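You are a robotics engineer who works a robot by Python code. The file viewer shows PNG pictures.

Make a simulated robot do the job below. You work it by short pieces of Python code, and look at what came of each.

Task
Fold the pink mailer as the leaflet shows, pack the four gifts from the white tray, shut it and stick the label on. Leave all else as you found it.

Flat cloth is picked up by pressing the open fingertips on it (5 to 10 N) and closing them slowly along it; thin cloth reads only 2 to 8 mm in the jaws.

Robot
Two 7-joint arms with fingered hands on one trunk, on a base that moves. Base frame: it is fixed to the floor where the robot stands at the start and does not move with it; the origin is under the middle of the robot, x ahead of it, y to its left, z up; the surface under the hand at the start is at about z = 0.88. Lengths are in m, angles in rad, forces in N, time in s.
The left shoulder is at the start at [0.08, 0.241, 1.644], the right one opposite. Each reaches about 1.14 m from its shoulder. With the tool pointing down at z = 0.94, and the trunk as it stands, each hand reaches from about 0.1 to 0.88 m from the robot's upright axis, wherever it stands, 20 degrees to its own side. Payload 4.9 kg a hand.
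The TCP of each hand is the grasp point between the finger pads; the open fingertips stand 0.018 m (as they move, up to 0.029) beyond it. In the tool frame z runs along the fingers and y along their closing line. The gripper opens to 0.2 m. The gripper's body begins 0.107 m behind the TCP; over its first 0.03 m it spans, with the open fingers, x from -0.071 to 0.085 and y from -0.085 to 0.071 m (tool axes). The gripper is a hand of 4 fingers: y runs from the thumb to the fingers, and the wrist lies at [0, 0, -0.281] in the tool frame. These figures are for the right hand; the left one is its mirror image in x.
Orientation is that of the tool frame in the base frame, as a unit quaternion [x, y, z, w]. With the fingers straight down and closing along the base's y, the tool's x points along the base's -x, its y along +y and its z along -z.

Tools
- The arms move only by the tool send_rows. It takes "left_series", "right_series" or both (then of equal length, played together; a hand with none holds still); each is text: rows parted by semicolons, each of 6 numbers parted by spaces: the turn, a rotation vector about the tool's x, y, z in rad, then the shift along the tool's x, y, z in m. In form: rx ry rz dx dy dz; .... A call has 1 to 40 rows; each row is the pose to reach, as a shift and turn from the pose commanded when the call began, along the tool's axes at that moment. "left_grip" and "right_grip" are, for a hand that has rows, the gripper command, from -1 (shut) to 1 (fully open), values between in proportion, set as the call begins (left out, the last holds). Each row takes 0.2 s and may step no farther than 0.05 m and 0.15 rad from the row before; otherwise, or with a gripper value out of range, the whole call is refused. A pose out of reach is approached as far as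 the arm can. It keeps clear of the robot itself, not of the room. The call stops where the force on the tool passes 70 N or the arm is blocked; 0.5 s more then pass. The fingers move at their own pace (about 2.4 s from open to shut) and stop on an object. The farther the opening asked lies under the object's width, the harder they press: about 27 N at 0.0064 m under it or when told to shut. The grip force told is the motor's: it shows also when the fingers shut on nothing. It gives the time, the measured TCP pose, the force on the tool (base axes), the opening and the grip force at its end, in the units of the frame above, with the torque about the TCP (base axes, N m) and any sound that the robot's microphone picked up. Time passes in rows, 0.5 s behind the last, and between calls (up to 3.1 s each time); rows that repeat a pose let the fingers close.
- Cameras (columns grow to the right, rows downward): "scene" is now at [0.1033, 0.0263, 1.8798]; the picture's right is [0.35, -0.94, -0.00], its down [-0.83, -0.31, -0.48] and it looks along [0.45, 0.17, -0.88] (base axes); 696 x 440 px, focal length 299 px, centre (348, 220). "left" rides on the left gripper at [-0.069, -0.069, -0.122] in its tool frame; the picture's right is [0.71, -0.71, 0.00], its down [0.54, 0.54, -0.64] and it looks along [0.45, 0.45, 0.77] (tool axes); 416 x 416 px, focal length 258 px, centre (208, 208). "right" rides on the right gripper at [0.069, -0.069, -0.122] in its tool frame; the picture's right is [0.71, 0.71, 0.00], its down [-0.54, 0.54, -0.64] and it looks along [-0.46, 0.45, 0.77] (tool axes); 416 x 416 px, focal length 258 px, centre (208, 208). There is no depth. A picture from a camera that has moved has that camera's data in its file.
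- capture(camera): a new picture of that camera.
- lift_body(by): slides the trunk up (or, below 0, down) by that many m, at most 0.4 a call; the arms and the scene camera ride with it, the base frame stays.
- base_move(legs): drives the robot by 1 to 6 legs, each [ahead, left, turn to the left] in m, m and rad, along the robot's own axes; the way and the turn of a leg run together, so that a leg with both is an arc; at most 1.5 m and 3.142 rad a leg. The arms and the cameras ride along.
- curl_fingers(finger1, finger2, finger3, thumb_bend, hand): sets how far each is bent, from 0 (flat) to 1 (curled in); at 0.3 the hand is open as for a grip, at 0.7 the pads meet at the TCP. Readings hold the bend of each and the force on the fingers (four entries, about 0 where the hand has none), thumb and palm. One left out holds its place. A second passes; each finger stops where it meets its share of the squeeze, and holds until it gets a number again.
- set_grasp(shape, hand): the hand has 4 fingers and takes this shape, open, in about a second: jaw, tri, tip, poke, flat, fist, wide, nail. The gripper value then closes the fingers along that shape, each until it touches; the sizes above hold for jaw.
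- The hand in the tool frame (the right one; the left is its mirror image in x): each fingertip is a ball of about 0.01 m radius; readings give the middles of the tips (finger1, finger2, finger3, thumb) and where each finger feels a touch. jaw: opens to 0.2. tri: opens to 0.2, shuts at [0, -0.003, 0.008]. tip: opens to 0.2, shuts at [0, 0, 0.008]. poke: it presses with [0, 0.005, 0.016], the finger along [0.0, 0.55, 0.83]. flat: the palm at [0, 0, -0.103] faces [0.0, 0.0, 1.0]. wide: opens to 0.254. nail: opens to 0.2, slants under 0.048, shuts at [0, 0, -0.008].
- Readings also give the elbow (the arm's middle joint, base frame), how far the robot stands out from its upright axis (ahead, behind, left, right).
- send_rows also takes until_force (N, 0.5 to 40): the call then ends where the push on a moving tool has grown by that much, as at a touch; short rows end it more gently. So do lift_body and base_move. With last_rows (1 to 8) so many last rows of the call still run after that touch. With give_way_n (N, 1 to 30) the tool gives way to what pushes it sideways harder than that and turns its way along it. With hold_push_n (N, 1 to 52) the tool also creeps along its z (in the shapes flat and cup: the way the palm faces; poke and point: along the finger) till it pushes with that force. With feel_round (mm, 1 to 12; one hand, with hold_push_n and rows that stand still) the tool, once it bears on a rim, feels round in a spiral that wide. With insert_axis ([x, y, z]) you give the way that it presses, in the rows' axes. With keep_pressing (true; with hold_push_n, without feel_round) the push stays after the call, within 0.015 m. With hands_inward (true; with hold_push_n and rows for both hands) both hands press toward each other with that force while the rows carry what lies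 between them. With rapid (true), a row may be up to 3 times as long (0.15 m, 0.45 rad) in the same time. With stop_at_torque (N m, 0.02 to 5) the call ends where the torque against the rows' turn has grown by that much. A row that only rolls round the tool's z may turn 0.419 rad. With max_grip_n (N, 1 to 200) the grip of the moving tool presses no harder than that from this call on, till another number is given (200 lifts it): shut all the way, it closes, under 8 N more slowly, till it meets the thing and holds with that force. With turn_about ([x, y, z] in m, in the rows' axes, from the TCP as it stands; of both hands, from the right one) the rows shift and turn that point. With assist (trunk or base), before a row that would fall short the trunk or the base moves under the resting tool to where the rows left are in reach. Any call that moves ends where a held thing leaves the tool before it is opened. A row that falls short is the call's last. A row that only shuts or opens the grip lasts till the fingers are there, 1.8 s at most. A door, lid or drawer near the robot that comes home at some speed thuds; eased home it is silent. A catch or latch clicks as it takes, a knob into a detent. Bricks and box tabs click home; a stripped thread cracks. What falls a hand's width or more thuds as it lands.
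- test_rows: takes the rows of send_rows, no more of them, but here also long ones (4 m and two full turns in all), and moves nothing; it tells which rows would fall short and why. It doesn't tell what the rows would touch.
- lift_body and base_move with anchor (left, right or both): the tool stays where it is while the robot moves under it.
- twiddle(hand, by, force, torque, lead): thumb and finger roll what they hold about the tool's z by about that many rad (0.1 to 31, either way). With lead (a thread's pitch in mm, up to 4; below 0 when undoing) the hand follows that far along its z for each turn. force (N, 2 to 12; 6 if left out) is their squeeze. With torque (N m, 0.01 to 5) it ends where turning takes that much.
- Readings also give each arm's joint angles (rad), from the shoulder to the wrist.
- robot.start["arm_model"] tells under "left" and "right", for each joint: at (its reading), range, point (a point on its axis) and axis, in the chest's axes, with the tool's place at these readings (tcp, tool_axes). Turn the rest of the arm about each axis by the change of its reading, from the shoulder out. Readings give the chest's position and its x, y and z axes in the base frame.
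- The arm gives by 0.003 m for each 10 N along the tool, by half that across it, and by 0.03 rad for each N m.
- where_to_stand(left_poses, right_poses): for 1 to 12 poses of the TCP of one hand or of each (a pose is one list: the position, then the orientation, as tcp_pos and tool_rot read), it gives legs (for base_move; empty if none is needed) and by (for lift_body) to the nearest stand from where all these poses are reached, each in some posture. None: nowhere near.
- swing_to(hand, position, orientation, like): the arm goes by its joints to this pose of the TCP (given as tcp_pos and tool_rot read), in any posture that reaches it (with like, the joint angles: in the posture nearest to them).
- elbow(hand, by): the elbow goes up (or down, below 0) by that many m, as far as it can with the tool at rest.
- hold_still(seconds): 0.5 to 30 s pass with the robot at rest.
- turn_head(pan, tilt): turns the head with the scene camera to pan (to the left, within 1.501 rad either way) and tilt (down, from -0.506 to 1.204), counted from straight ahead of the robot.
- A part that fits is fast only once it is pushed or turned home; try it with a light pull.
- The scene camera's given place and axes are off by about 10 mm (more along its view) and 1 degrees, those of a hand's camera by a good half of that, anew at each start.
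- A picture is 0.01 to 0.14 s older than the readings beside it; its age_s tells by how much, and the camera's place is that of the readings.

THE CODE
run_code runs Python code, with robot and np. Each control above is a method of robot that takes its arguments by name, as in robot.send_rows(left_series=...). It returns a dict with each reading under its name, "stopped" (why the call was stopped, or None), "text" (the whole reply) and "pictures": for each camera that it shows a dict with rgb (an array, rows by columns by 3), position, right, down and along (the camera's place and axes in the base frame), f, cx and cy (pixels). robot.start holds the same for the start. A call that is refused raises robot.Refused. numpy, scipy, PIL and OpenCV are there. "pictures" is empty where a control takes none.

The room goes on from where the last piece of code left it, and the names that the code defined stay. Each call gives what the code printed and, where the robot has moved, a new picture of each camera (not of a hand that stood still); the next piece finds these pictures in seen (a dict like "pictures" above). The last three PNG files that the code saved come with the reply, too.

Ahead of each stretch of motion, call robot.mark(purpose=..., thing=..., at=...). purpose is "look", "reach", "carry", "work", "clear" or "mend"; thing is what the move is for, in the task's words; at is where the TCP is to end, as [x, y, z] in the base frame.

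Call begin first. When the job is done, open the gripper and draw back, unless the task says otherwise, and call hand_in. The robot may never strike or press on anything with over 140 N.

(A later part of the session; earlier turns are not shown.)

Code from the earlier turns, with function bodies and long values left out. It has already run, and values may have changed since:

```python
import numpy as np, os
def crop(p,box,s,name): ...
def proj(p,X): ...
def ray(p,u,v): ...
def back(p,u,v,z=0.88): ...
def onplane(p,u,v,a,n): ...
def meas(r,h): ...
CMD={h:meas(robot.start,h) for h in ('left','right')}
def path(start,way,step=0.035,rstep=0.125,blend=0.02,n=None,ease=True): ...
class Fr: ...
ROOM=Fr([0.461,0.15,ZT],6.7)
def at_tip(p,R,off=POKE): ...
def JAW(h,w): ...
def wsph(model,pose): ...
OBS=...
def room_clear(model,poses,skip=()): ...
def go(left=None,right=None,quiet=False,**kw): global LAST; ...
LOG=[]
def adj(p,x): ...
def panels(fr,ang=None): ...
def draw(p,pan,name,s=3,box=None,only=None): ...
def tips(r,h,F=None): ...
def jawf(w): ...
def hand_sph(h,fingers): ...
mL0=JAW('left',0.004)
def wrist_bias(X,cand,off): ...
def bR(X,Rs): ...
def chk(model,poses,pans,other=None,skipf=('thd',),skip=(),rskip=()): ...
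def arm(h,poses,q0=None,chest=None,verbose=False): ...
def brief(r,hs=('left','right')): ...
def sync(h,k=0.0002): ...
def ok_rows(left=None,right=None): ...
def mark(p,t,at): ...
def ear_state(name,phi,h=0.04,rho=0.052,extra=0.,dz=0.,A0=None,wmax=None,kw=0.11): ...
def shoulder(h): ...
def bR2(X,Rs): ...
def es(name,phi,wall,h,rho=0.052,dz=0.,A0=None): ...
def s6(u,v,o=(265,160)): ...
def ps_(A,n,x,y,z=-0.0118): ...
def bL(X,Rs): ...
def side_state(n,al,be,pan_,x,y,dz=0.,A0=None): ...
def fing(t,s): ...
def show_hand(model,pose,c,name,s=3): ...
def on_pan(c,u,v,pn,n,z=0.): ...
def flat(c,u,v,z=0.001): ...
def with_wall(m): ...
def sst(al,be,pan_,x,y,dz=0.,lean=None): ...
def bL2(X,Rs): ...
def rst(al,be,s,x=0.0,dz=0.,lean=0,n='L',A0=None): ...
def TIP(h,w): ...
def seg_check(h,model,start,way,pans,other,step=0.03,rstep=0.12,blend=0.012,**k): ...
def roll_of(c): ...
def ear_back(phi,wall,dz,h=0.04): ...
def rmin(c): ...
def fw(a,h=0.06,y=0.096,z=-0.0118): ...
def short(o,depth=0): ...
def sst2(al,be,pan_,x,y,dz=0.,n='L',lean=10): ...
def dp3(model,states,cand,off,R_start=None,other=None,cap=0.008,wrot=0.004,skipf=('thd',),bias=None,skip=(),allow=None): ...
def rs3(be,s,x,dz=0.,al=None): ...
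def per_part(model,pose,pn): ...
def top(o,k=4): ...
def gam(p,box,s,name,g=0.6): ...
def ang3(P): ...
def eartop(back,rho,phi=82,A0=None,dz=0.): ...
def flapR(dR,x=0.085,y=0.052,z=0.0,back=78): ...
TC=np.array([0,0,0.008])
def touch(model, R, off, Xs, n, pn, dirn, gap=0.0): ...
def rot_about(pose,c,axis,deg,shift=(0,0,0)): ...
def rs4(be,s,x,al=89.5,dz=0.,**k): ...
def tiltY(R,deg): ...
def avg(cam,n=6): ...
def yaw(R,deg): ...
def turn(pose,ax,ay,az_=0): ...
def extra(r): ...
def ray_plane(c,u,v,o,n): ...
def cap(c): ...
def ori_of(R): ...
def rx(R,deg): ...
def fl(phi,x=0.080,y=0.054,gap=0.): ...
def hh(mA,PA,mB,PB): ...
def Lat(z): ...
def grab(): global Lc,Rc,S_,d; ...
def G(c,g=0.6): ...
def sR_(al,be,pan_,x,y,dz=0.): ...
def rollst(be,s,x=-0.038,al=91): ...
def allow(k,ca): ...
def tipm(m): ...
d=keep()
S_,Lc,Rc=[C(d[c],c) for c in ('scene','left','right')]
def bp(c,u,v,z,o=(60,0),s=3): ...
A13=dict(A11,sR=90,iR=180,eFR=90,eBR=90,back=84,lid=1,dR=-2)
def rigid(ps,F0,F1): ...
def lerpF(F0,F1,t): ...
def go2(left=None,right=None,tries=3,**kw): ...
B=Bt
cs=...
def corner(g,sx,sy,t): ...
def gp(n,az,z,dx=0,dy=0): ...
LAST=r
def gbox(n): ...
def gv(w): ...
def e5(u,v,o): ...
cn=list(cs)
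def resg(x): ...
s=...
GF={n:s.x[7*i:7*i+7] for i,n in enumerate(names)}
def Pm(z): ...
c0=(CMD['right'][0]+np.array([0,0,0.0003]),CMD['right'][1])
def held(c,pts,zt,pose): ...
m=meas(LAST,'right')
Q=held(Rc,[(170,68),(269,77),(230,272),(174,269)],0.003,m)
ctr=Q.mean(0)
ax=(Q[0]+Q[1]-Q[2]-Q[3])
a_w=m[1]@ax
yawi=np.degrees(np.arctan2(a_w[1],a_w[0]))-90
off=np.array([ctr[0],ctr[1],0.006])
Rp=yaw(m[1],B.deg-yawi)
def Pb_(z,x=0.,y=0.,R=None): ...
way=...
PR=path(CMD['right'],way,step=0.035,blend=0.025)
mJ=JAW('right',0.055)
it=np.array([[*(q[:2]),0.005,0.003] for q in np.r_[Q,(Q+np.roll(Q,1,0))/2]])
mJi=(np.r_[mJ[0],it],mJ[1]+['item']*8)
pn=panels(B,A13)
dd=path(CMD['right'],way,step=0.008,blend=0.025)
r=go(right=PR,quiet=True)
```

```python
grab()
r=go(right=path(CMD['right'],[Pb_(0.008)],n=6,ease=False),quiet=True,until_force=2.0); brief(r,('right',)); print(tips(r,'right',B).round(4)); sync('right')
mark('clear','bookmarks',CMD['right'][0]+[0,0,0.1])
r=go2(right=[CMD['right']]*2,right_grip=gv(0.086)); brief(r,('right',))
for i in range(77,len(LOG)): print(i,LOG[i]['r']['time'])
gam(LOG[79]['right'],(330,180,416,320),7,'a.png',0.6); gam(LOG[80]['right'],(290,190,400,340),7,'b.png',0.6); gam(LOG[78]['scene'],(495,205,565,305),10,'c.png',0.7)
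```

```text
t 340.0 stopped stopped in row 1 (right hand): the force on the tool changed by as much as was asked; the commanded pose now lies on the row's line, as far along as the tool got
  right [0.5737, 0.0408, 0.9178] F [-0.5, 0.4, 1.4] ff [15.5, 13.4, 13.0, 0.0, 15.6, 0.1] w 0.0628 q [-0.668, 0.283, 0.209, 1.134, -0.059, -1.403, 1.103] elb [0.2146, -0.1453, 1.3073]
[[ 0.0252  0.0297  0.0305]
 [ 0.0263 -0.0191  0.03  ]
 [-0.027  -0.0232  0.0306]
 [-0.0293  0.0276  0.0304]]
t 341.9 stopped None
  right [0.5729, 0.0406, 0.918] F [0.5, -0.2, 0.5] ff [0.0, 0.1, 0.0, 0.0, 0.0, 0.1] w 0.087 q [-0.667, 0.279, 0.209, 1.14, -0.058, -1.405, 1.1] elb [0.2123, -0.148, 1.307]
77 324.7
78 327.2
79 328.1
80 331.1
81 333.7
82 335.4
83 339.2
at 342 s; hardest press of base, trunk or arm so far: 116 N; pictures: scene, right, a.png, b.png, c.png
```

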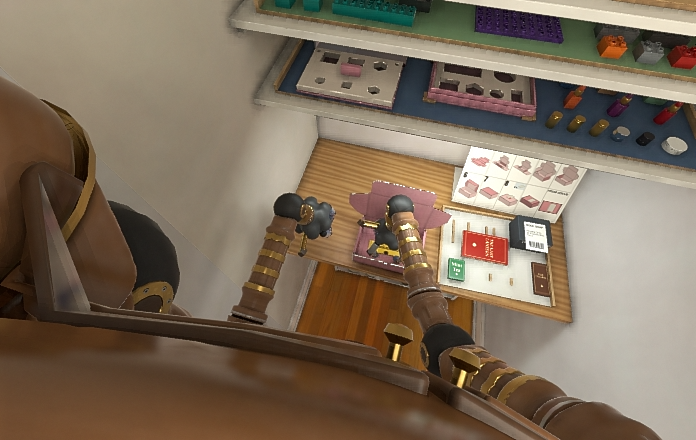

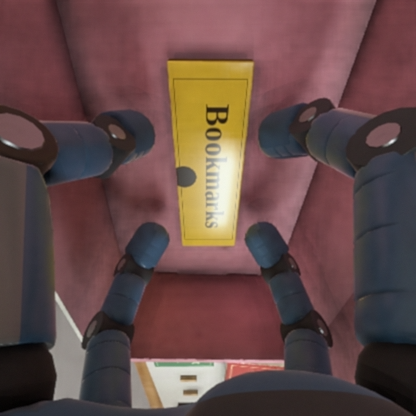

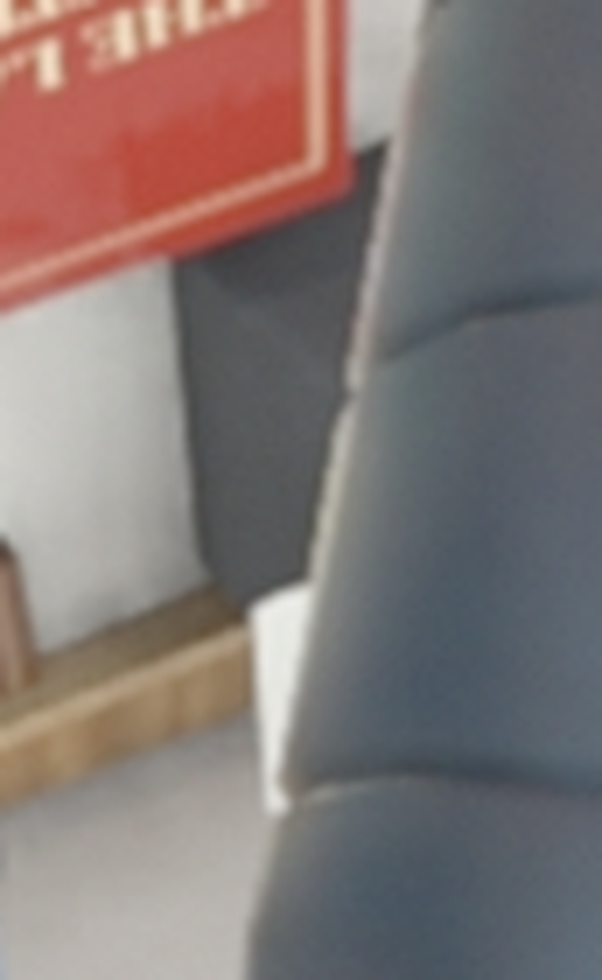

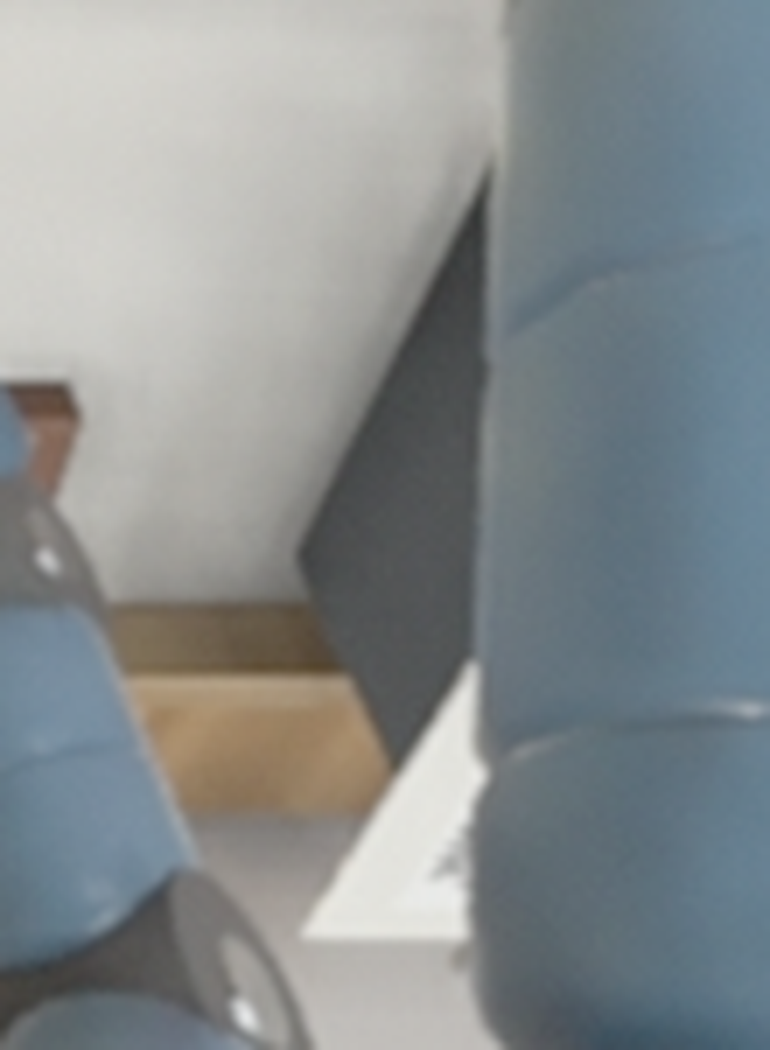

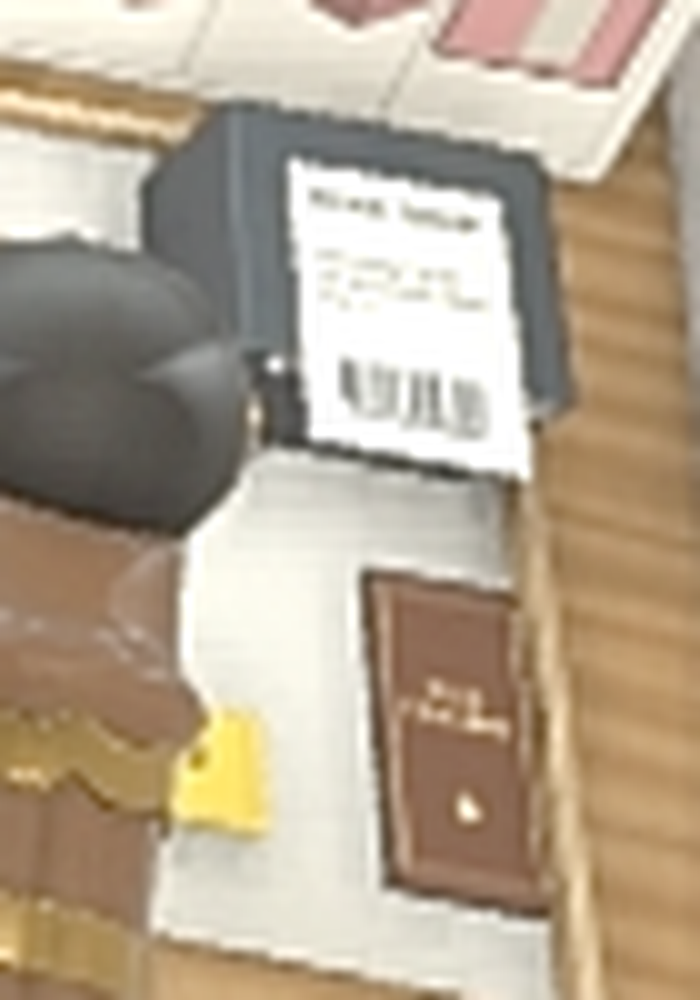

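```python
grab()
xs=s.x; camf={k:adj(cs[k][0],xs[28+6*i:34+6*i]+(0 if k=='S' else xs[-6:])) for i,k in enumerate(cn)}
SHR=xs[-6:].copy(); SHS=xs[28:34].copy()
def tri(ob):
    A_=np.zeros((3,3)); b_=np.zeros(3)
    for k,u,v in ob:
        c=camf[k]; dd=ray(c,u,v); dd=dd/np.linalg.norm(dd); M=np.eye(3)-np.outer(dd,dd); A_+=M; b_+=M@c['position']
    X=np.linalg.solve(A_,b_); return ROOM.b(X).round(4),[np.round(proj(camf[k],X)-[u,v],1).tolist() for k,u,v in ob]
def o_(k,u,v,o,s_): return (k,o[0]+u/s_,o[1]+v/s_)
S10=lambda u,v:o_('S',u,v,(495,205),10); D7=lambda u,v:o_('d',u,v,(330,180),7); E7=lambda u,v:o_('e',u,v,(290,190),7); A7_=lambda u,v:o_('a',u,v,(0,80),7); B7=lambda u,v:o_('b',u,v,(150,265),7)
print('label FR',tri([S10(532,480),D7(268,810),E7(302,936),A7_(217,858)]))
print('label FL',tri([S10(310,442),D7(252,607),A7_(300,818)]))
print('label BL',tri([S10(290,158),B7(922,645)]))
print('disp top FR',tri([S10(572,405),A7_(287,820)]))
print('disp top FL',tri([S10(243,352),B7(745,718)]))
print('disp top BL',tri([S10(228,103),B7(980,570)]))
print('disp bot FR',tri([D7(200,560),E7(298,555),A7_(277,670)]),ROOM.b(back(camf['e'],*E7(298,555)[1:],0.889)))
print('disp bot FL',ROOM.b(back(camf['S'],430+638/8,195+415/8,0.889)),'BL',tri([S10(142,195),B7(848,410)]))
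print('rim',[ROOM.b(back(camf['e'],*E7(u,v)[1:],0.88+z)).round(4) for u,v,z in ((200,603,0.009),(200,675,0.022),(200,690,0.022),(250,812,0.001))])
```

```text
label FR (array([ 0.1988, -0.6848,  0.0808]), [[-0.1, -0.6], [0.5, -0.1], [0.7, -0.4], [-1.8, -0.2]])
label FL (array([ 0.192 , -0.6083,  0.0818]), [[0.0, -0.1], [-1.3, 1.0], [1.0, -0.1]])
label BL (array([ 0.3096, -0.6045,  0.081 ]), [[0.1, 0.2], [0.3, -0.1]])
disp top FR (array([ 0.2397, -0.7126,  0.0625]), [[0.1, 0.5], [0.8, 0.2]])
disp top FL (array([ 0.2255, -0.5861,  0.0796]), [[-0.1, -0.5], [-0.8, 0.2]])
disp top BL (array([ 0.3316, -0.5839,  0.0772]), [[0.0, 0.0], [0.1, -0.0]])
disp bot FR (array([ 0.2289, -0.6967,  0.0133]), [[-0.1, 0.1], [1.0, 0.1], [-0.4, -0.1]]) [ 0.23142829 -0.70219     0.009     ]
disp bot FL [ 0.22714661 -0.58551546  0.009     ] BL (array([ 0.3273, -0.5814,  0.0119]), [[-0.2, -0.5], [-0.8, 0.3]])
rim [array([ 0.2195, -0.7156,  0.009 ]), array([ 0.2155, -0.717 ,  0.022 ]), array([ 0.2168, -0.7212,  0.022 ]), array([ 0.2576, -0.795 ,  0.001 ])]
at 342 s; hardest press of base, trunk or arm so far: 116 N; pictures: none, as the robot has not moved
```

```python
OBS['disp']=([0.226,-0.705,0],[0.335,-0.582,0.08]); OBS['label']=([0.191,-0.687,0.078],[0.31,-0.605,0.085])
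OBS['book']=([0.138,-0.571,0],[0.253,-0.40,0.027]); OBS['tea']=([0.037,-0.419,0],[0.12,-0.358,0.027])
OBS['trayrim']=([0.025,-0.335,0],[0.41,-0.315,0.023]); OBS['trayrimR']=([0.025,-0.735,0],[0.41,-0.715,0.023]); OBS['rwall']=([-0.3,-1,-1],[0.7,-0.794,1.5])
g=GF['choc']; Fc=Fr(ROOM.w(g[0],g[1],0),ROOM.deg+g[2]); Rc_=Fc.o(-45,0,0)
def Pc(z,x=0.,y=0.): return at_tip(Fc.w(x,y,z),Rc_,TC)
way=[Pb_(0.10,-0.005,0),Pb_(0.118,-0.018,-0.05),at_tip(ROOM.w(0.075,-0.42,0.115),Rc_,TC),Pc(0.075,-0.015,0.03),Pc(0.036,-0.003,0.007)]
PR=path(CMD['right'],way,step=0.04,blend=0.025); dd=path(CMD['right'],way,step=0.008,blend=0.025)
print(len(PR),chk(JAW('right',0.086),dd[:25],pn,skipf=()),chk(JAW('right',0.02),dd[25:],pn,skipf=()),arm('right',PR))
assert ok_rows(right=PR)
mark('reach','dark chocolate',Pc(0.026,-0.003,0.007)[0])
r=go(right=PR,quiet=True,right_grip=gv(0.016)); brief(r,('right',)); print(r['right_fingertips'])
```

```text
18 {'pan': (0.0098, 'lid', 'f2p', 0), 'room': {'table': (0.022, 'f3d', 0)}} {'pan': (0.0234, 'rR', 'thd', 0), 'room': {'label': (0.022, 'f1p', 58), 'trayrimR': (0.007, 'f3d', 58), 'table': (0.025, 'f1d', 58), 'rwall': (0.039, 'body', 58)}} {'margin': (0.33, 6, 6), 'err': np.float64(0.0), 'wall': np.float64(0.042), 'furn': np.float64(0.09), 'q': array([ 0.21,  0.55,  0.53,  0.78, -0.28, -1.28,  0.04])}
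t 346.5 stopped None
  right [0.6603, -0.5184, 0.9228] F [-0.1, -0.3, -0.3] ff [0.0, 0.1, 0.1, 0.0, 0.0, 0.0] w 0.016 q [0.192, 0.536, 0.541, 0.813, -0.279, -1.293, 0.042] elb [0.329, -0.31, 1.3575]
[[0.0176, 0.0001, 0.008], [-0.0006, 0.0171, 0.0083], [-0.0183, -0.0001, 0.0077], [-0.0002, -0.018, 0.0079]]
at 347 s; hardest press of base, trunk or arm so far: 116 N; pictures: scene, right
```

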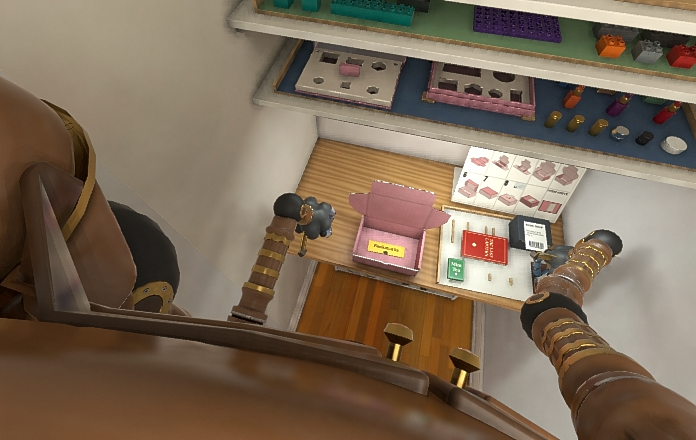

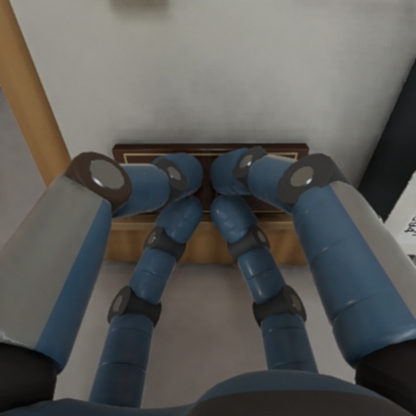

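```python
grab()
Rf=adj(Rc,SHR); Sf=adj(S_,SHS)
gam(d['right'],(90,0,330,270),4,'a.png',0.7); crop(d['scene'],(430,195,570,315),8,'b.png')
print([Fc.b(back(Rf,u,v,0.895)).round(4) for u,v in ((112,150),(309,149))],tips(LAST,'right',Fc).round(4))
print([ROOM.b(back(Sf,u,v,0.896)).round(3) for u,v in ((490,274),(490,281),(511,278),(511,285))])
```

```text
[array([-0.0614,  0.0256,  0.015 ]), array([0.0631, 0.0261, 0.015 ])] [[ 0.01    0.0197  0.0348]
 [ 0.0092 -0.0052  0.0345]
 [-0.0155 -0.0055  0.0351]
 [-0.0154  0.02    0.0349]]
[array([ 0.094, -0.512,  0.016]), array([ 0.068, -0.513,  0.016]), array([ 0.098, -0.587,  0.016]), array([ 0.071, -0.587,  0.016])]
at 347 s; hardest press of base, trunk or arm so far: 116 N; pictures: a.png, b.png
```

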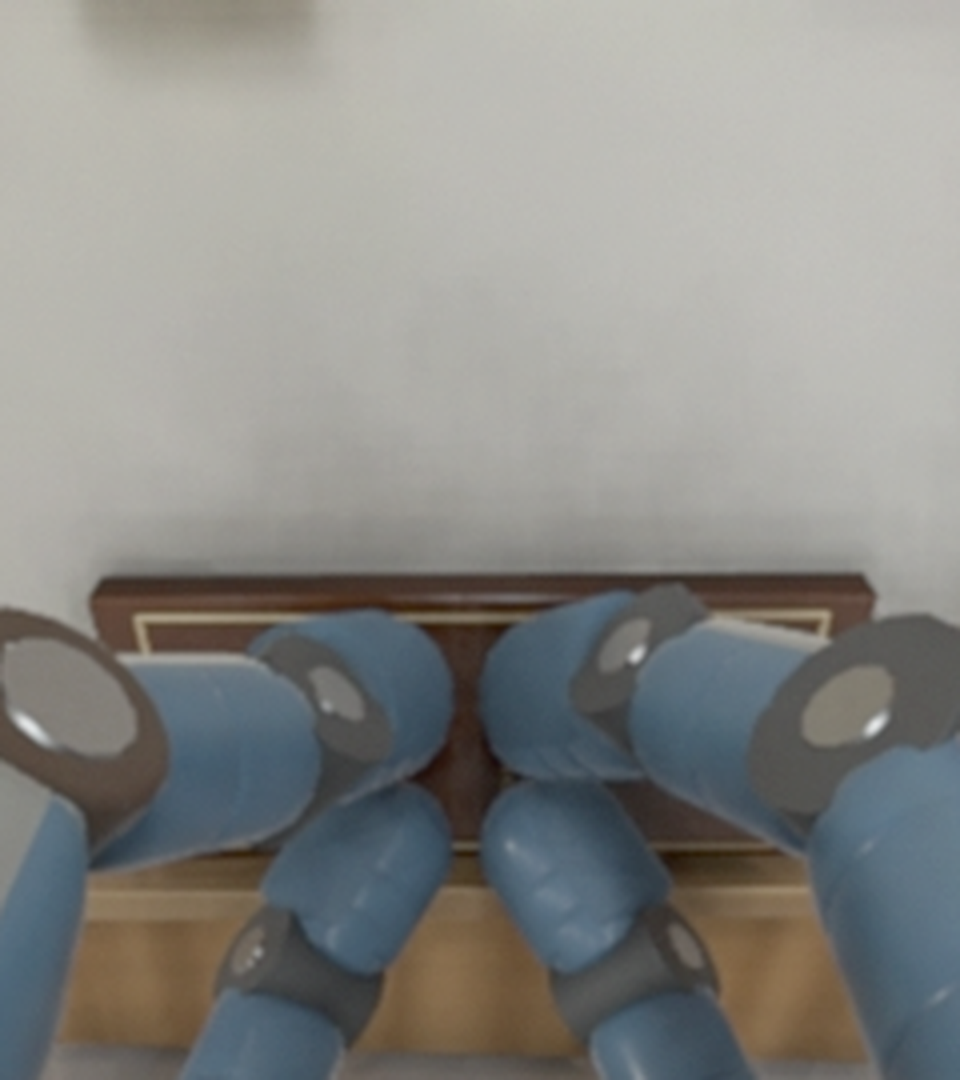

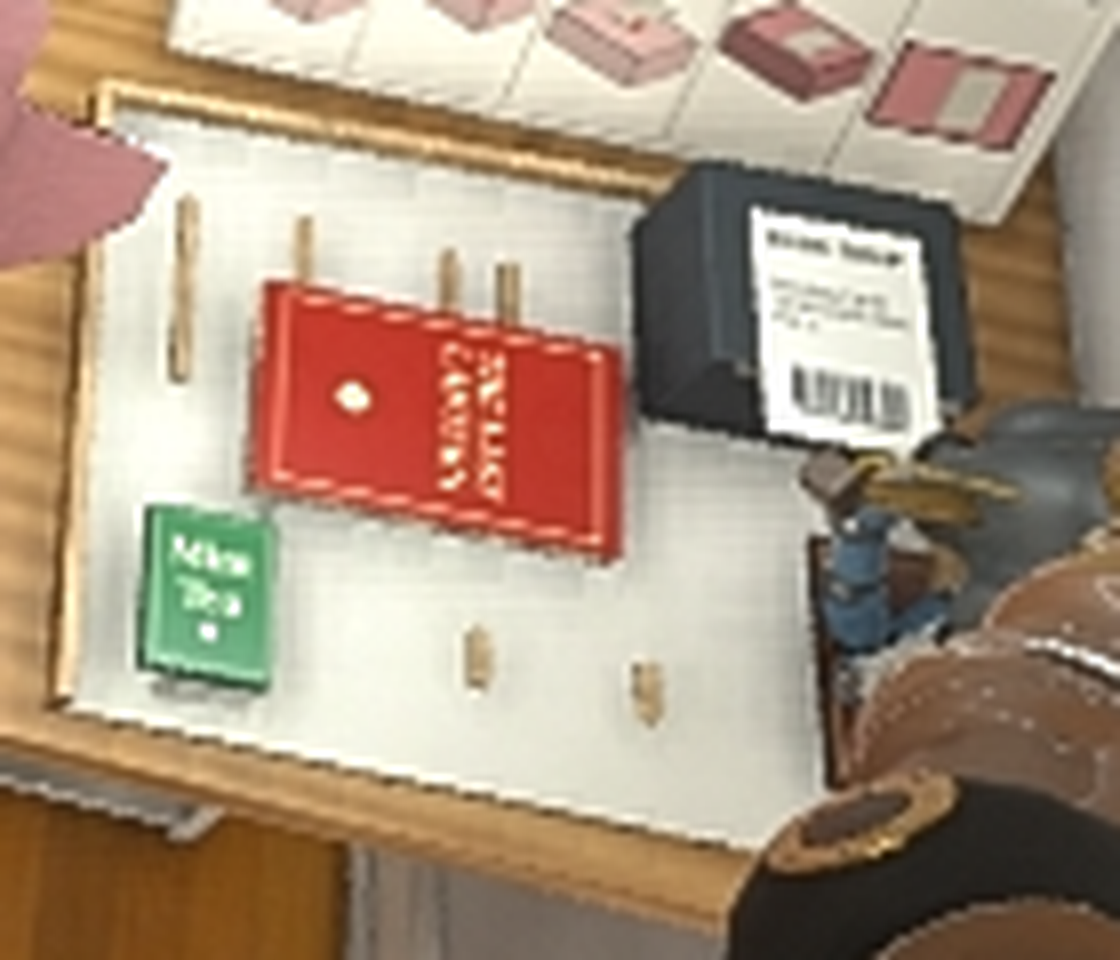

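```python
r=go(right=path(CMD['right'],[Pc(0.027,-0.001,0.004)],n=2),quiet=True); assert not r['stopped']
c0=CMD['right']; dv=Fc.R@np.array([-0.013,0.0405,0])
rows=[c0]*4+[(c0[0]+dv*t,c0[1]) for t in np.cumsum([0.5,1,1,1,1,1,0.5])/6]
mark('work','dark chocolate (draw it clear of the tray rim)',rows[-1][0])
r=go(right=rows,quiet=True,hold_push_n=4); brief(r,('right',)); print(tips(r,'right',Fc).round(4))
```

```text
t 349.9 stopped None
  right [0.6451, -0.4843, 0.9158] F [-0.5, -1.4, 5.0] ff [0.0, 1.0, 3.6, 0.0, 0.0, 0.0] w 0.0156 q [0.106, 0.447, 0.541, 0.934, -0.236, -1.323, 0.086] elb [0.3018, -0.2834, 1.3342]
[[ 0.0002  0.0558  0.0277]
 [-0.0006  0.0309  0.0275]
 [-0.0235  0.0306  0.0275]
 [-0.0247  0.0562  0.0263]]
at 350 s; hardest press of base, trunk or arm so far: 116 N; pictures: scene, right
```

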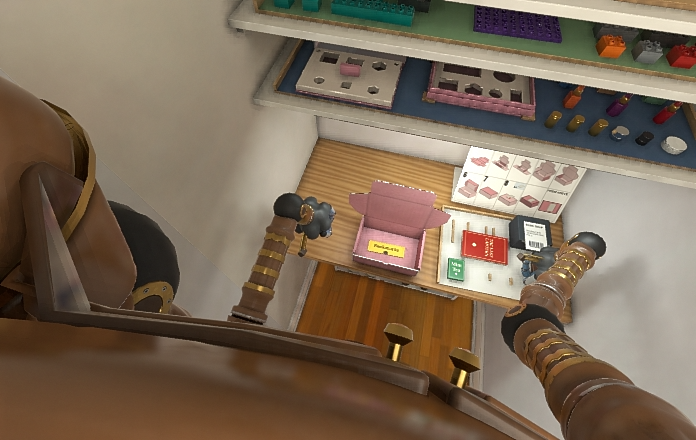

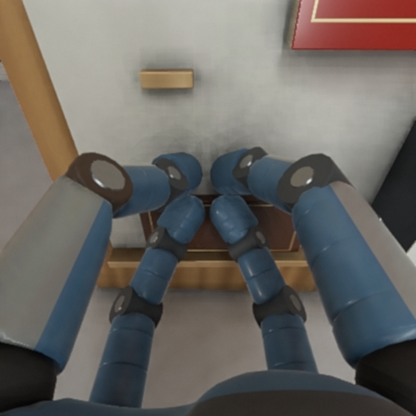

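```python
grab(); sync('right',0.0003)
Rf=adj(Rc,SHR)
gam(d['right'],(100,170,340,300),5,'a.png',0.6)
draw(G(Rf),{'c':gbox('choc')},'b.png',s=5,box=(100,170,340,300))
```

```text
at 350 s; hardest press of base, trunk or arm so far: 116 N; pictures: a.png, b.png
```

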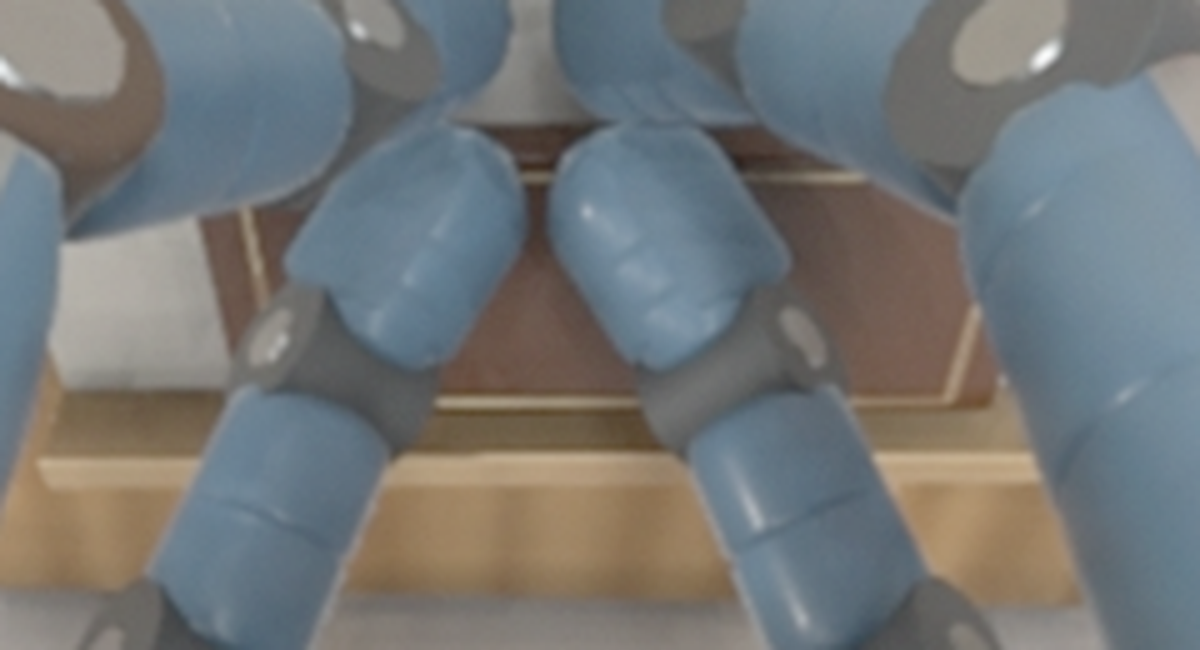

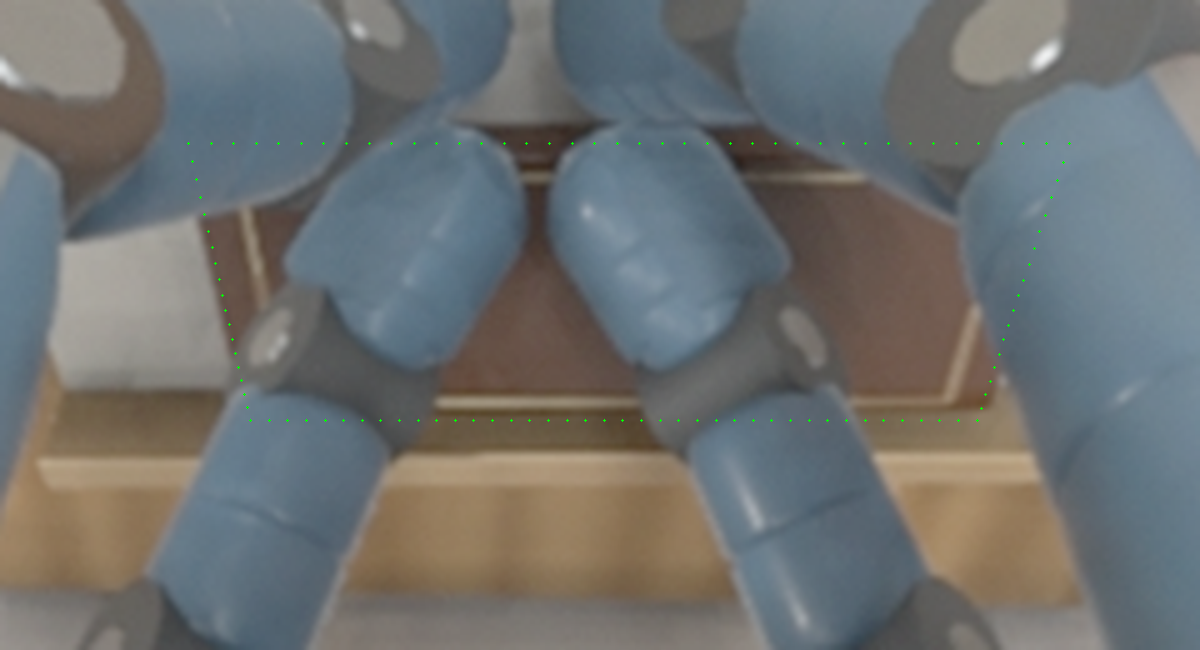

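```python
print([Fc.b(back(Rf,*e5(u,v,(100,170)),0.88+z)).round(4) for u,v,z in ((200,220,0.017),(993,400,0.017),(540,127,0.009),(540,402,0.017),(120,392,0.009),(540,457,0.022),(540,485,0.022),(540,595,0.001))])
print('label corner, dispenser',ROOM.b(back(Rf,400,237,0.961)).round(4))
Fc=Fr(Fc.w(0.0005,-0.0035,0),Fc.deg); print(ROOM.b(Fc.c))
OBS['trayrimR']=([0.15,-0.728,0],[0.41,-0.717,0.023]); OBS['trayrimR2']=([0.025,-0.735,0],[0.15,-0.721,0.023]); OBS['label']=([0.195,-0.686,0.079],[0.31,-0.605,0.083]); OBS['disp']=([0.229,-0.703,0],[0.335,-0.582,0.079])
def rw(r_): return jawf(2*(r_-0.01))
print([np.round(rw(x),4).tolist() for x in (0.048,0.077)])
for r3 in (0.045,0.05):
  mE=hand_sph('right',[rw(0.048),rw(0.077),rw(r3),rw(0.077)])
  for az,tl,dy in ((0,0,-0.004),(0,3,-0.004),(2,3,-0.002),(2,5,-0.001),(3,4,-0.001)):
    ps=at_tip(Fc.w(-0.001,dy,0.0197),Fc.o(-az,tl,90),TC); print(r3,az,tl,dy,room_clear(mE,[ps]),ROOM.b(ps[0]+ps[1]@np.array([0,0.077,0.008])).round(4))
```

```text
[array([-0.0612,  0.0169,  0.017 ]), array([ 0.0616, -0.0221,  0.017 ]), array([-0.0123,  0.0277,  0.009 ]), array([-0.0123, -0.0227,  0.017 ]), array([-0.0846, -0.0295,  0.009 ]), array([-0.0123, -0.0306,  0.022 ]), array([-0.0123, -0.0381,  0.022 ]), array([-0.0125, -0.1038,  0.001 ])]
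label corner, dispenser [ 0.189  -0.6314  0.081 ]
[ 0.12334672 -0.69787011  0.        ]
[[[0.055, -0.131], [0.079, -0.0536], [0.0611, -0.0156], [0.048, 0.008]], [[0.055, -0.131], [0.0925, -0.0592], [0.0823, -0.0185], [0.077, 0.008]]]
0.045 0 0 -0.004 {'table': (0.009, 'f1d', 0), 'rwall': (0.002, 'f3p', 0), 'disp': (0.003, 'f2p', 0), 'label': (-0.0, 'f2p', 0), 'trayrimR': (0.007, 'f2d', 0), 'trayrimR2': (0.001, 'f3d', 0)} [ 0.1994 -0.6991  0.0197]
0.045 0 3 -0.004 {'table': (0.007, 'f3d', 0), 'rwall': (-0.001, 'f3p', 0), 'disp': (0.002, 'f2p', 0), 'label': (0.003, 'f2p', 0), 'trayrimR': (0.007, 'f2d', 0), 'trayrimR2': (0.001, 'f3d', 0)} [ 0.1994 -0.6991  0.0197]
0.045 2 3 -0.002 {'table': (0.007, 'f3d', 0), 'rwall': (0.001, 'f3p', 0), 'disp': (0.002, 'f2p', 0), 'label': (0.004, 'f2p', 0), 'trayrimR': (0.006, 'f2d', 0), 'trayrimR2': (-0.001, 'f3d', 0)} [ 0.1994 -0.6997  0.0196]
0.045 2 5 -0.001 {'table': (0.005, 'f3d', 0), 'rwall': (-0.0, 'f3p', 0), 'disp': (0.002, 'f2p', 0), 'label': (0.005, 'f2p', 0), 'trayrimR': (0.007, 'f2d', 0), 'trayrimR2': (-0.002, 'f3d', 0)} [ 0.1994 -0.6987  0.0195]
0.045 3 4 -0.001 {'table': (0.006, 'f3d', 0), 'rwall': (0.001, 'f3p', 0), 'disp': (0.002, 'f2p', 0), 'label': (0.006, 'f2p', 0), 'trayrimR': (0.006, 'f2d', 0), 'trayrimR2': (-0.002, 'f3d', 0)} [ 0.1994 -0.7001  0.0194]
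0.05 0 0 -0.004 {'table': (0.009, 'f1d', 0), 'rwall': (-0.002, 'f3p', 0), 'disp': (0.003, 'f2p', 0), 'label': (-0.0, 'f2p', 0), 'trayrimR': (0.007, 'f2d', 0), 'trayrimR2': (0.005, 'thd', 0)} [ 0.1994 -0.6991  0.0197]
0.05 0 3 -0.004 {'table': (0.006, 'f3d', 0), 'rwall': (-0.005, 'f3p', 0), 'disp': (0.002, 'f2p', 0), 'label': (0.003, 'f2p', 0), 'trayrimR': (0.007, 'f2d', 0), 'trayrimR2': (0.005, 'thd', 0)} [ 0.1994 -0.6991  0.0197]
0.05 2 3 -0.002 {'table': (0.006, 'f3d', 0), 'rwall': (-0.003, 'f3p', 0), 'disp': (0.002, 'f2p', 0), 'label': (0.004, 'f2p', 0), 'trayrimR': (0.006, 'f2d', 0), 'trayrimR2': (0.004, 'f3d', 0)} [ 0.1994 -0.6997  0.0196]
0.05 2 5 -0.001 {'table': (0.005, 'f3d', 0), 'rwall': (-0.004, 'f3p', 0), 'disp': (0.002, 'f2p', 0), 'label': (0.005, 'f2p', 0), 'trayrimR': (0.007, 'f2d', 0), 'trayrimR2': (0.003, 'f3d', 0)} [ 0.1994 -0.6987  0.0195]
0.05 3 4 -0.001 {'table': (0.005, 'f3d', 0), 'rwall': (-0.003, 'f3p', 0), 'disp': (0.002, 'f2p', 0), 'label': (0.006, 'f2p', 0), 'trayrimR': (0.006, 'f2d', 0), 'trayrimR2': (0.003, 'f3d', 0)} [ 0.1994 -0.7001  0.0194]
at 350 s; hardest press of base, trunk or arm so far: 116 N; pictures: none, as the robot has not moved
```

```python
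RE=Fc.o(-2.5,3,90)
def Pe(x,z,y=-0.002): return at_tip(Fc.w(x,y,z),RE,TC)
way=[(CMD['right'][0]+np.array([-0.004,0,0.016]),CMD['right'][1]),Pe(-0.042,0.048)]
PR=path(CMD['right'],way,blend=0.008); print(len(PR),arm('right',PR),room_clear(JAW('right',0.016),PR),room_clear(hand_sph('right',[rw(0.048),rw(0.077),rw(0.01),rw(0.077)]),PR[-1:]))
assert ok_rows(right=PR)
mark('mend','dark chocolate',Pe(-0.001,0.0197)[0])
r=go2(right=PR); brief(r,('right',))
r=robot.curl_fingers(hand='right',finger1=0.54,finger2=0.435,finger3=0.9,thumb_bend=0.425); LAST=r; print(r['right_fingertips'],r['right_bend'])
r=robot.hold_still(seconds=1.2); LAST=r; print(r['right_fingertips'],r['right_bend'],r['right_finger forces'])
```

```text
8 {'margin': (0.61, 6, 7), 'err': np.float64(0.0), 'wall': np.float64(0.013), 'furn': np.float64(0.14), 'q': array([ 0.28,  0.47,  0.44,  0.92, -0.16, -1.39, -0.75])} {'table': (0.03, 'f1d', 0), 'trayrimR2': (0.013, 'f3d', 7), 'rwall': (0.013, 'kn', 7)} {'table': (0.037, 'f3d', 0), 'rwall': (0.013, 'kn', 0), 'label': (0.021, 'f2m', 0), 'trayrimR': (0.018, 'f2d', 0), 'trayrimR2': (0.015, 'f3d', 0)}
t 352.6 stopped None
  right [0.6208, -0.537, 0.9356] F [-1.0, -0.3, -0.5] ff [0.1, 0.1, 0.0, 0.0, 0.0, 0.1] w 0.0162 q [0.283, 0.456, 0.428, 0.953, -0.147, -1.41, -0.749] elb [0.2965, -0.3258, 1.3382]
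[[0.0293, -0.0005, 0.007], [-0.0005, 0.0289, 0.0064], [0.0065, -0.0004, -0.0078], [0.0002, -0.0416, 0.0095]] [0.63, 0.63, 0.79, 0.58]
[[0.047, -0.0002, 0.0078], [-0.0004, 0.0494, 0.0101], [0.0208, 0.0003, -0.0259], [0.0004, -0.0787, 0.009]] [0.55, 0.54, 0.87, 0.43] [0.1, 0.0, 0.1, 0.0, 0.0, 0.1]
at 355 s; hardest press of base, trunk or arm so far: 116 N; pictures: scene, right
```

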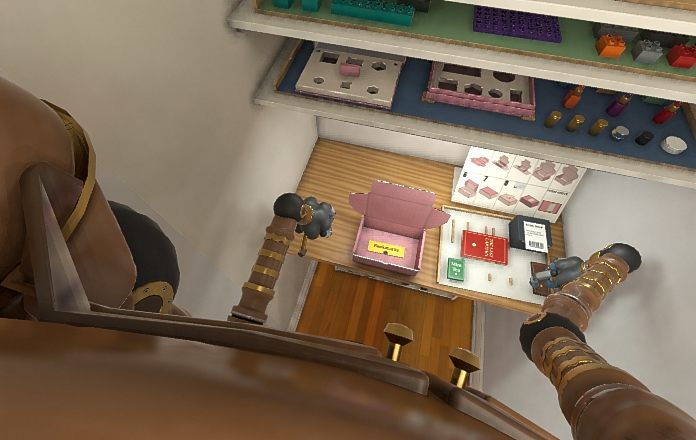

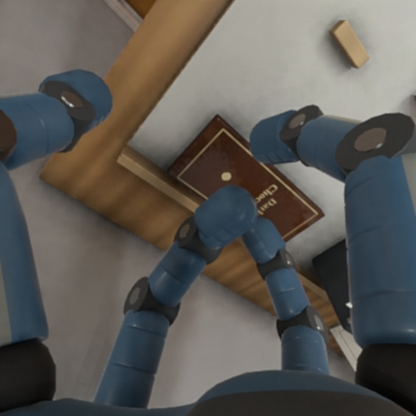

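```python
grab(); Rf=adj(Rc,SHR)
def obox(n,z=None):
    lo,hi=OBS[n]; z=hi[2] if z is None else z
    return (np.array([ROOM.w(x,y,z) for x,y in ((lo[0],lo[1]),(lo[0],hi[1]),(hi[0],hi[1]),(hi[0],lo[1]))]),None,None)
ch=(np.array([Fc.w(sx*0.0615,sy*0.0293,0.016) for sx,sy in ((1,1),(1,-1),(-1,-1),(-1,1))]),None,None)
draw(G(Rf),{'c':ch,'l':obox('label',0.081),'d':obox('disp',0.009),'r':obox('trayrimR'),'r2':obox('trayrimR2'),'w':(np.array([ROOM.w(0,-0.797,0),ROOM.w(0.3,-0.797,0)]),None,None)},'b.png',s=4,box=(100,90,400,390))
gam(d['right'],(290,220,380,380),7,'a.png',0.6)
```

```text
at 355 s; hardest press of base, trunk or arm so far: 116 N; pictures: b.png, a.png
```

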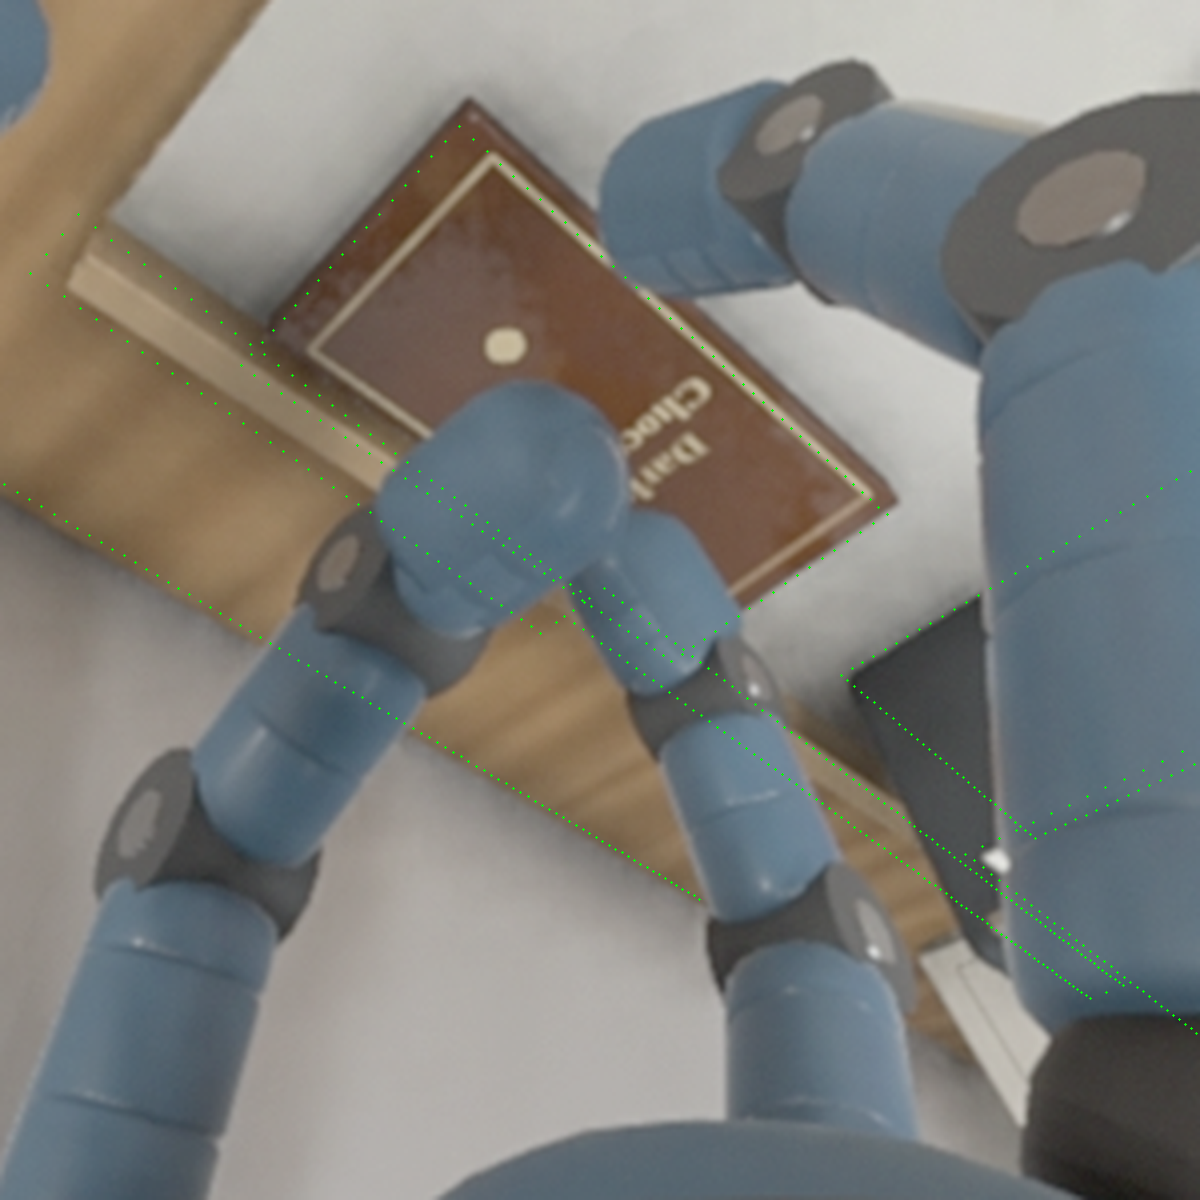

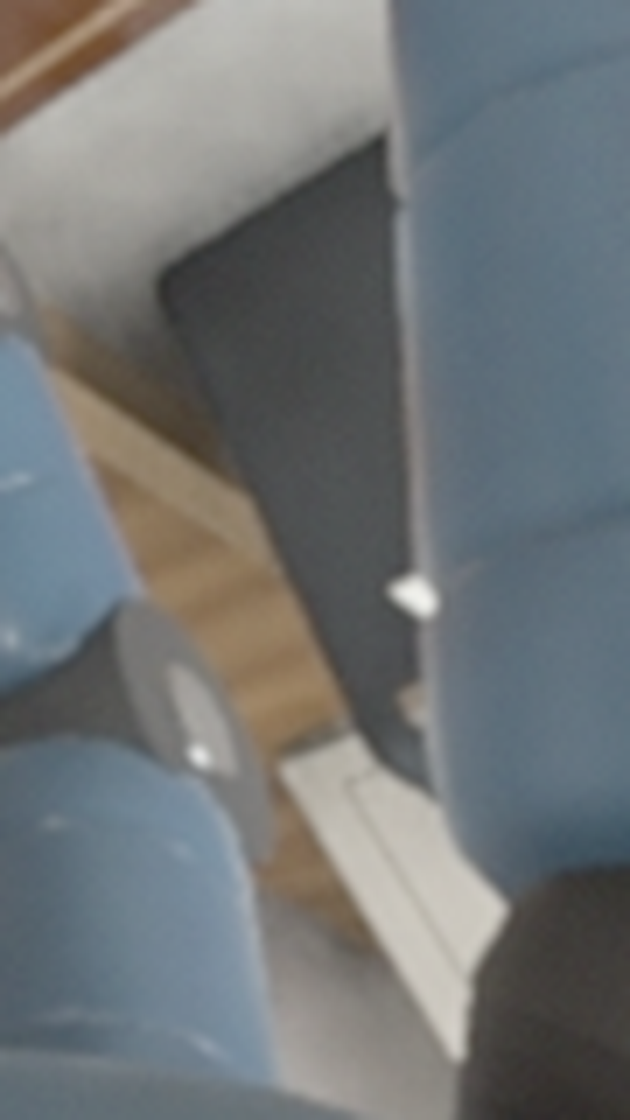

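```python
Fc=Fr(Fc.w(0,0.002,0),Fc.deg)
way=[Pe(-0.018,0.037,-0.003),Pe(0.0,0.034,-0.003),Pe(0.0,0.0165,-0.003)]
PR=path(CMD['right'],way,step=0.006,blend=0.003); print(len(PR),arm('right',PR))
r=go(right=PR,quiet=True,until_force=4); brief(r,('right',)); print(r['right_fingertips'],r['right_touch']); print(tips(r,'right',Fc).round(4))
```

```text
12 {'margin': (0.49, 4, 11), 'err': np.float64(0.0), 'wall': np.float64(0.014), 'furn': np.float64(0.136), 'q': array([ 0.35,  0.65,  0.4 ,  0.52, -0.22, -1.18, -0.69])}
t 358.3 stopped stopped in row 12 (right hand): the force on the tool changed by as much as was asked; the commanded pose now lies on the row's line, as far along as the tool got
  right [0.6626, -0.5294, 0.9073] F [-1.6, -0.7, 1.2] ff [0.0, 2.4, 0.0, 0.0, 0.0, 0.1] w 0.079 q [0.332, 0.606, 0.403, 0.62, -0.194, -1.229, -0.702] elb [0.3448, -0.3477, 1.3766]
[[0.0486, 0.0004, 0.0087], [0.0008, 0.0763, 0.0076], [0.0226, -0.0005, -0.033], [0.0002, -0.0799, 0.0084]] [None, [0.0066, 0.1012, -0.0544], None, None]
[[ 0.0004  0.0466  0.0212]
 [ 0.0739 -0.0049  0.02  ]
 [-0.002   0.0185  0.0615]
 [-0.0822  0.0023  0.0187]]
at 358 s; hardest press of base, trunk or arm so far: 116 N; pictures: scene, right
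```

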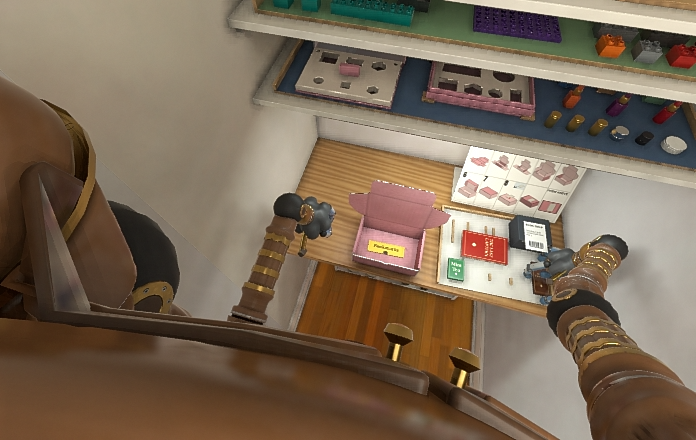

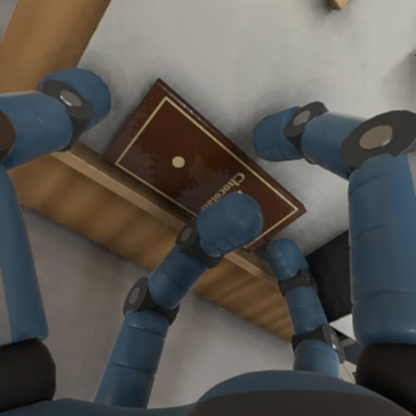

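```python
grab(); sync('right')
r=robot.curl_fingers(hand='right',finger2=0.62,thumb_bend=0.62); LAST=r; brief(r,('right',)); print(r['right_fingertips'],r['right_touch'],r['right_grip_force'])
```

```text
t 359.4 stopped None
  right [0.6631, -0.5294, 0.91] F [-1.3, -1.2, 6.1] ff [0.1, 3.6, 0.0, 0.0, 7.3, 0.0] w 0.0693 q [0.333, 0.618, 0.398, 0.602, -0.208, -1.236, -0.691] elb [0.3492, -0.3514, 1.3831]
[[0.0486, 0.0004, 0.0087], [0.0002, 0.0715, 0.0091], [0.0226, -0.0005, -0.033], [-0.0007, -0.067, 0.013]] [None, [0.0003, 0.065, 0.0118], None, [-0.0026, -0.0673, 0.0189]] 5.0
at 359 s; hardest press of base, trunk or arm so far: 116 N; pictures: scene, right
```

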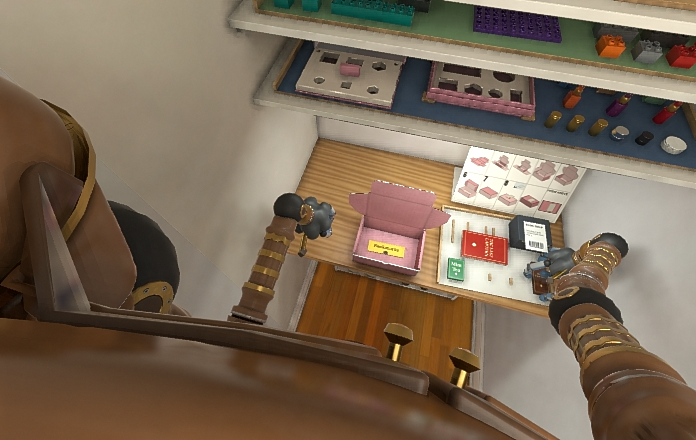

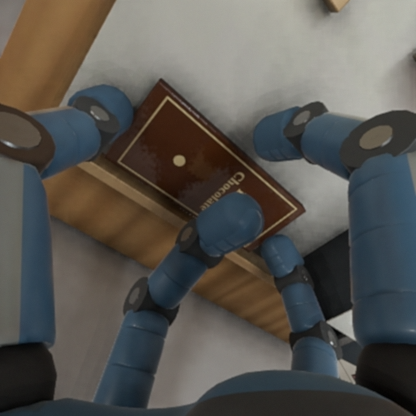

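```python
grab(); print(tips(LAST,'right',Fc).round(4)); gam(d['right'],(50,60,200,200),7,'a.png',0.6)
c0=(CMD['right'][0]+np.array([0,0,0.0025]),CMD['right'][1])
r=go(right=[c0]*3,quiet=True); brief(r,('right',)); print(r['right_fingertips'],r['right_touch'],r['right_grip_force'],r['right_bend']); print(tips(r,'right',Fc).round(4))
```

```text
[[ 0.0007  0.0465  0.0239]
 [ 0.0694 -0.005   0.02  ]
 [-0.001   0.0184  0.0642]
 [-0.069   0.0007  0.0178]]
t 360.4 stopped None
  right [0.6621, -0.5287, 0.9131] F [-2.7, 0.2, 4.4] ff [0.0, 3.8, 0.0, 0.0, 5.4, 0.0] w 0.0678 q [0.328, 0.604, 0.403, 0.634, -0.194, -1.241, -0.702] elb [0.3474, -0.3487, 1.3766]
[[0.0486, 0.0004, 0.0087], [0.0001, 0.0708, 0.0075], [0.0226, -0.0005, -0.033], [0.0003, -0.0655, 0.0142]] [None, [-0.0004, 0.0666, 0.0154], None, [-0.0013, -0.0601, 0.0163]] 5.0 [0.54, 0.46, 0.9, 0.53]
[[-0.0001  0.0474  0.027 ]
 [ 0.068  -0.0044  0.0256]
 [-0.0023  0.0192  0.0673]
 [-0.0682  0.0026  0.0189]]
at 360 s; hardest press of base, trunk or arm so far: 116 N; pictures: scene, a.png
```

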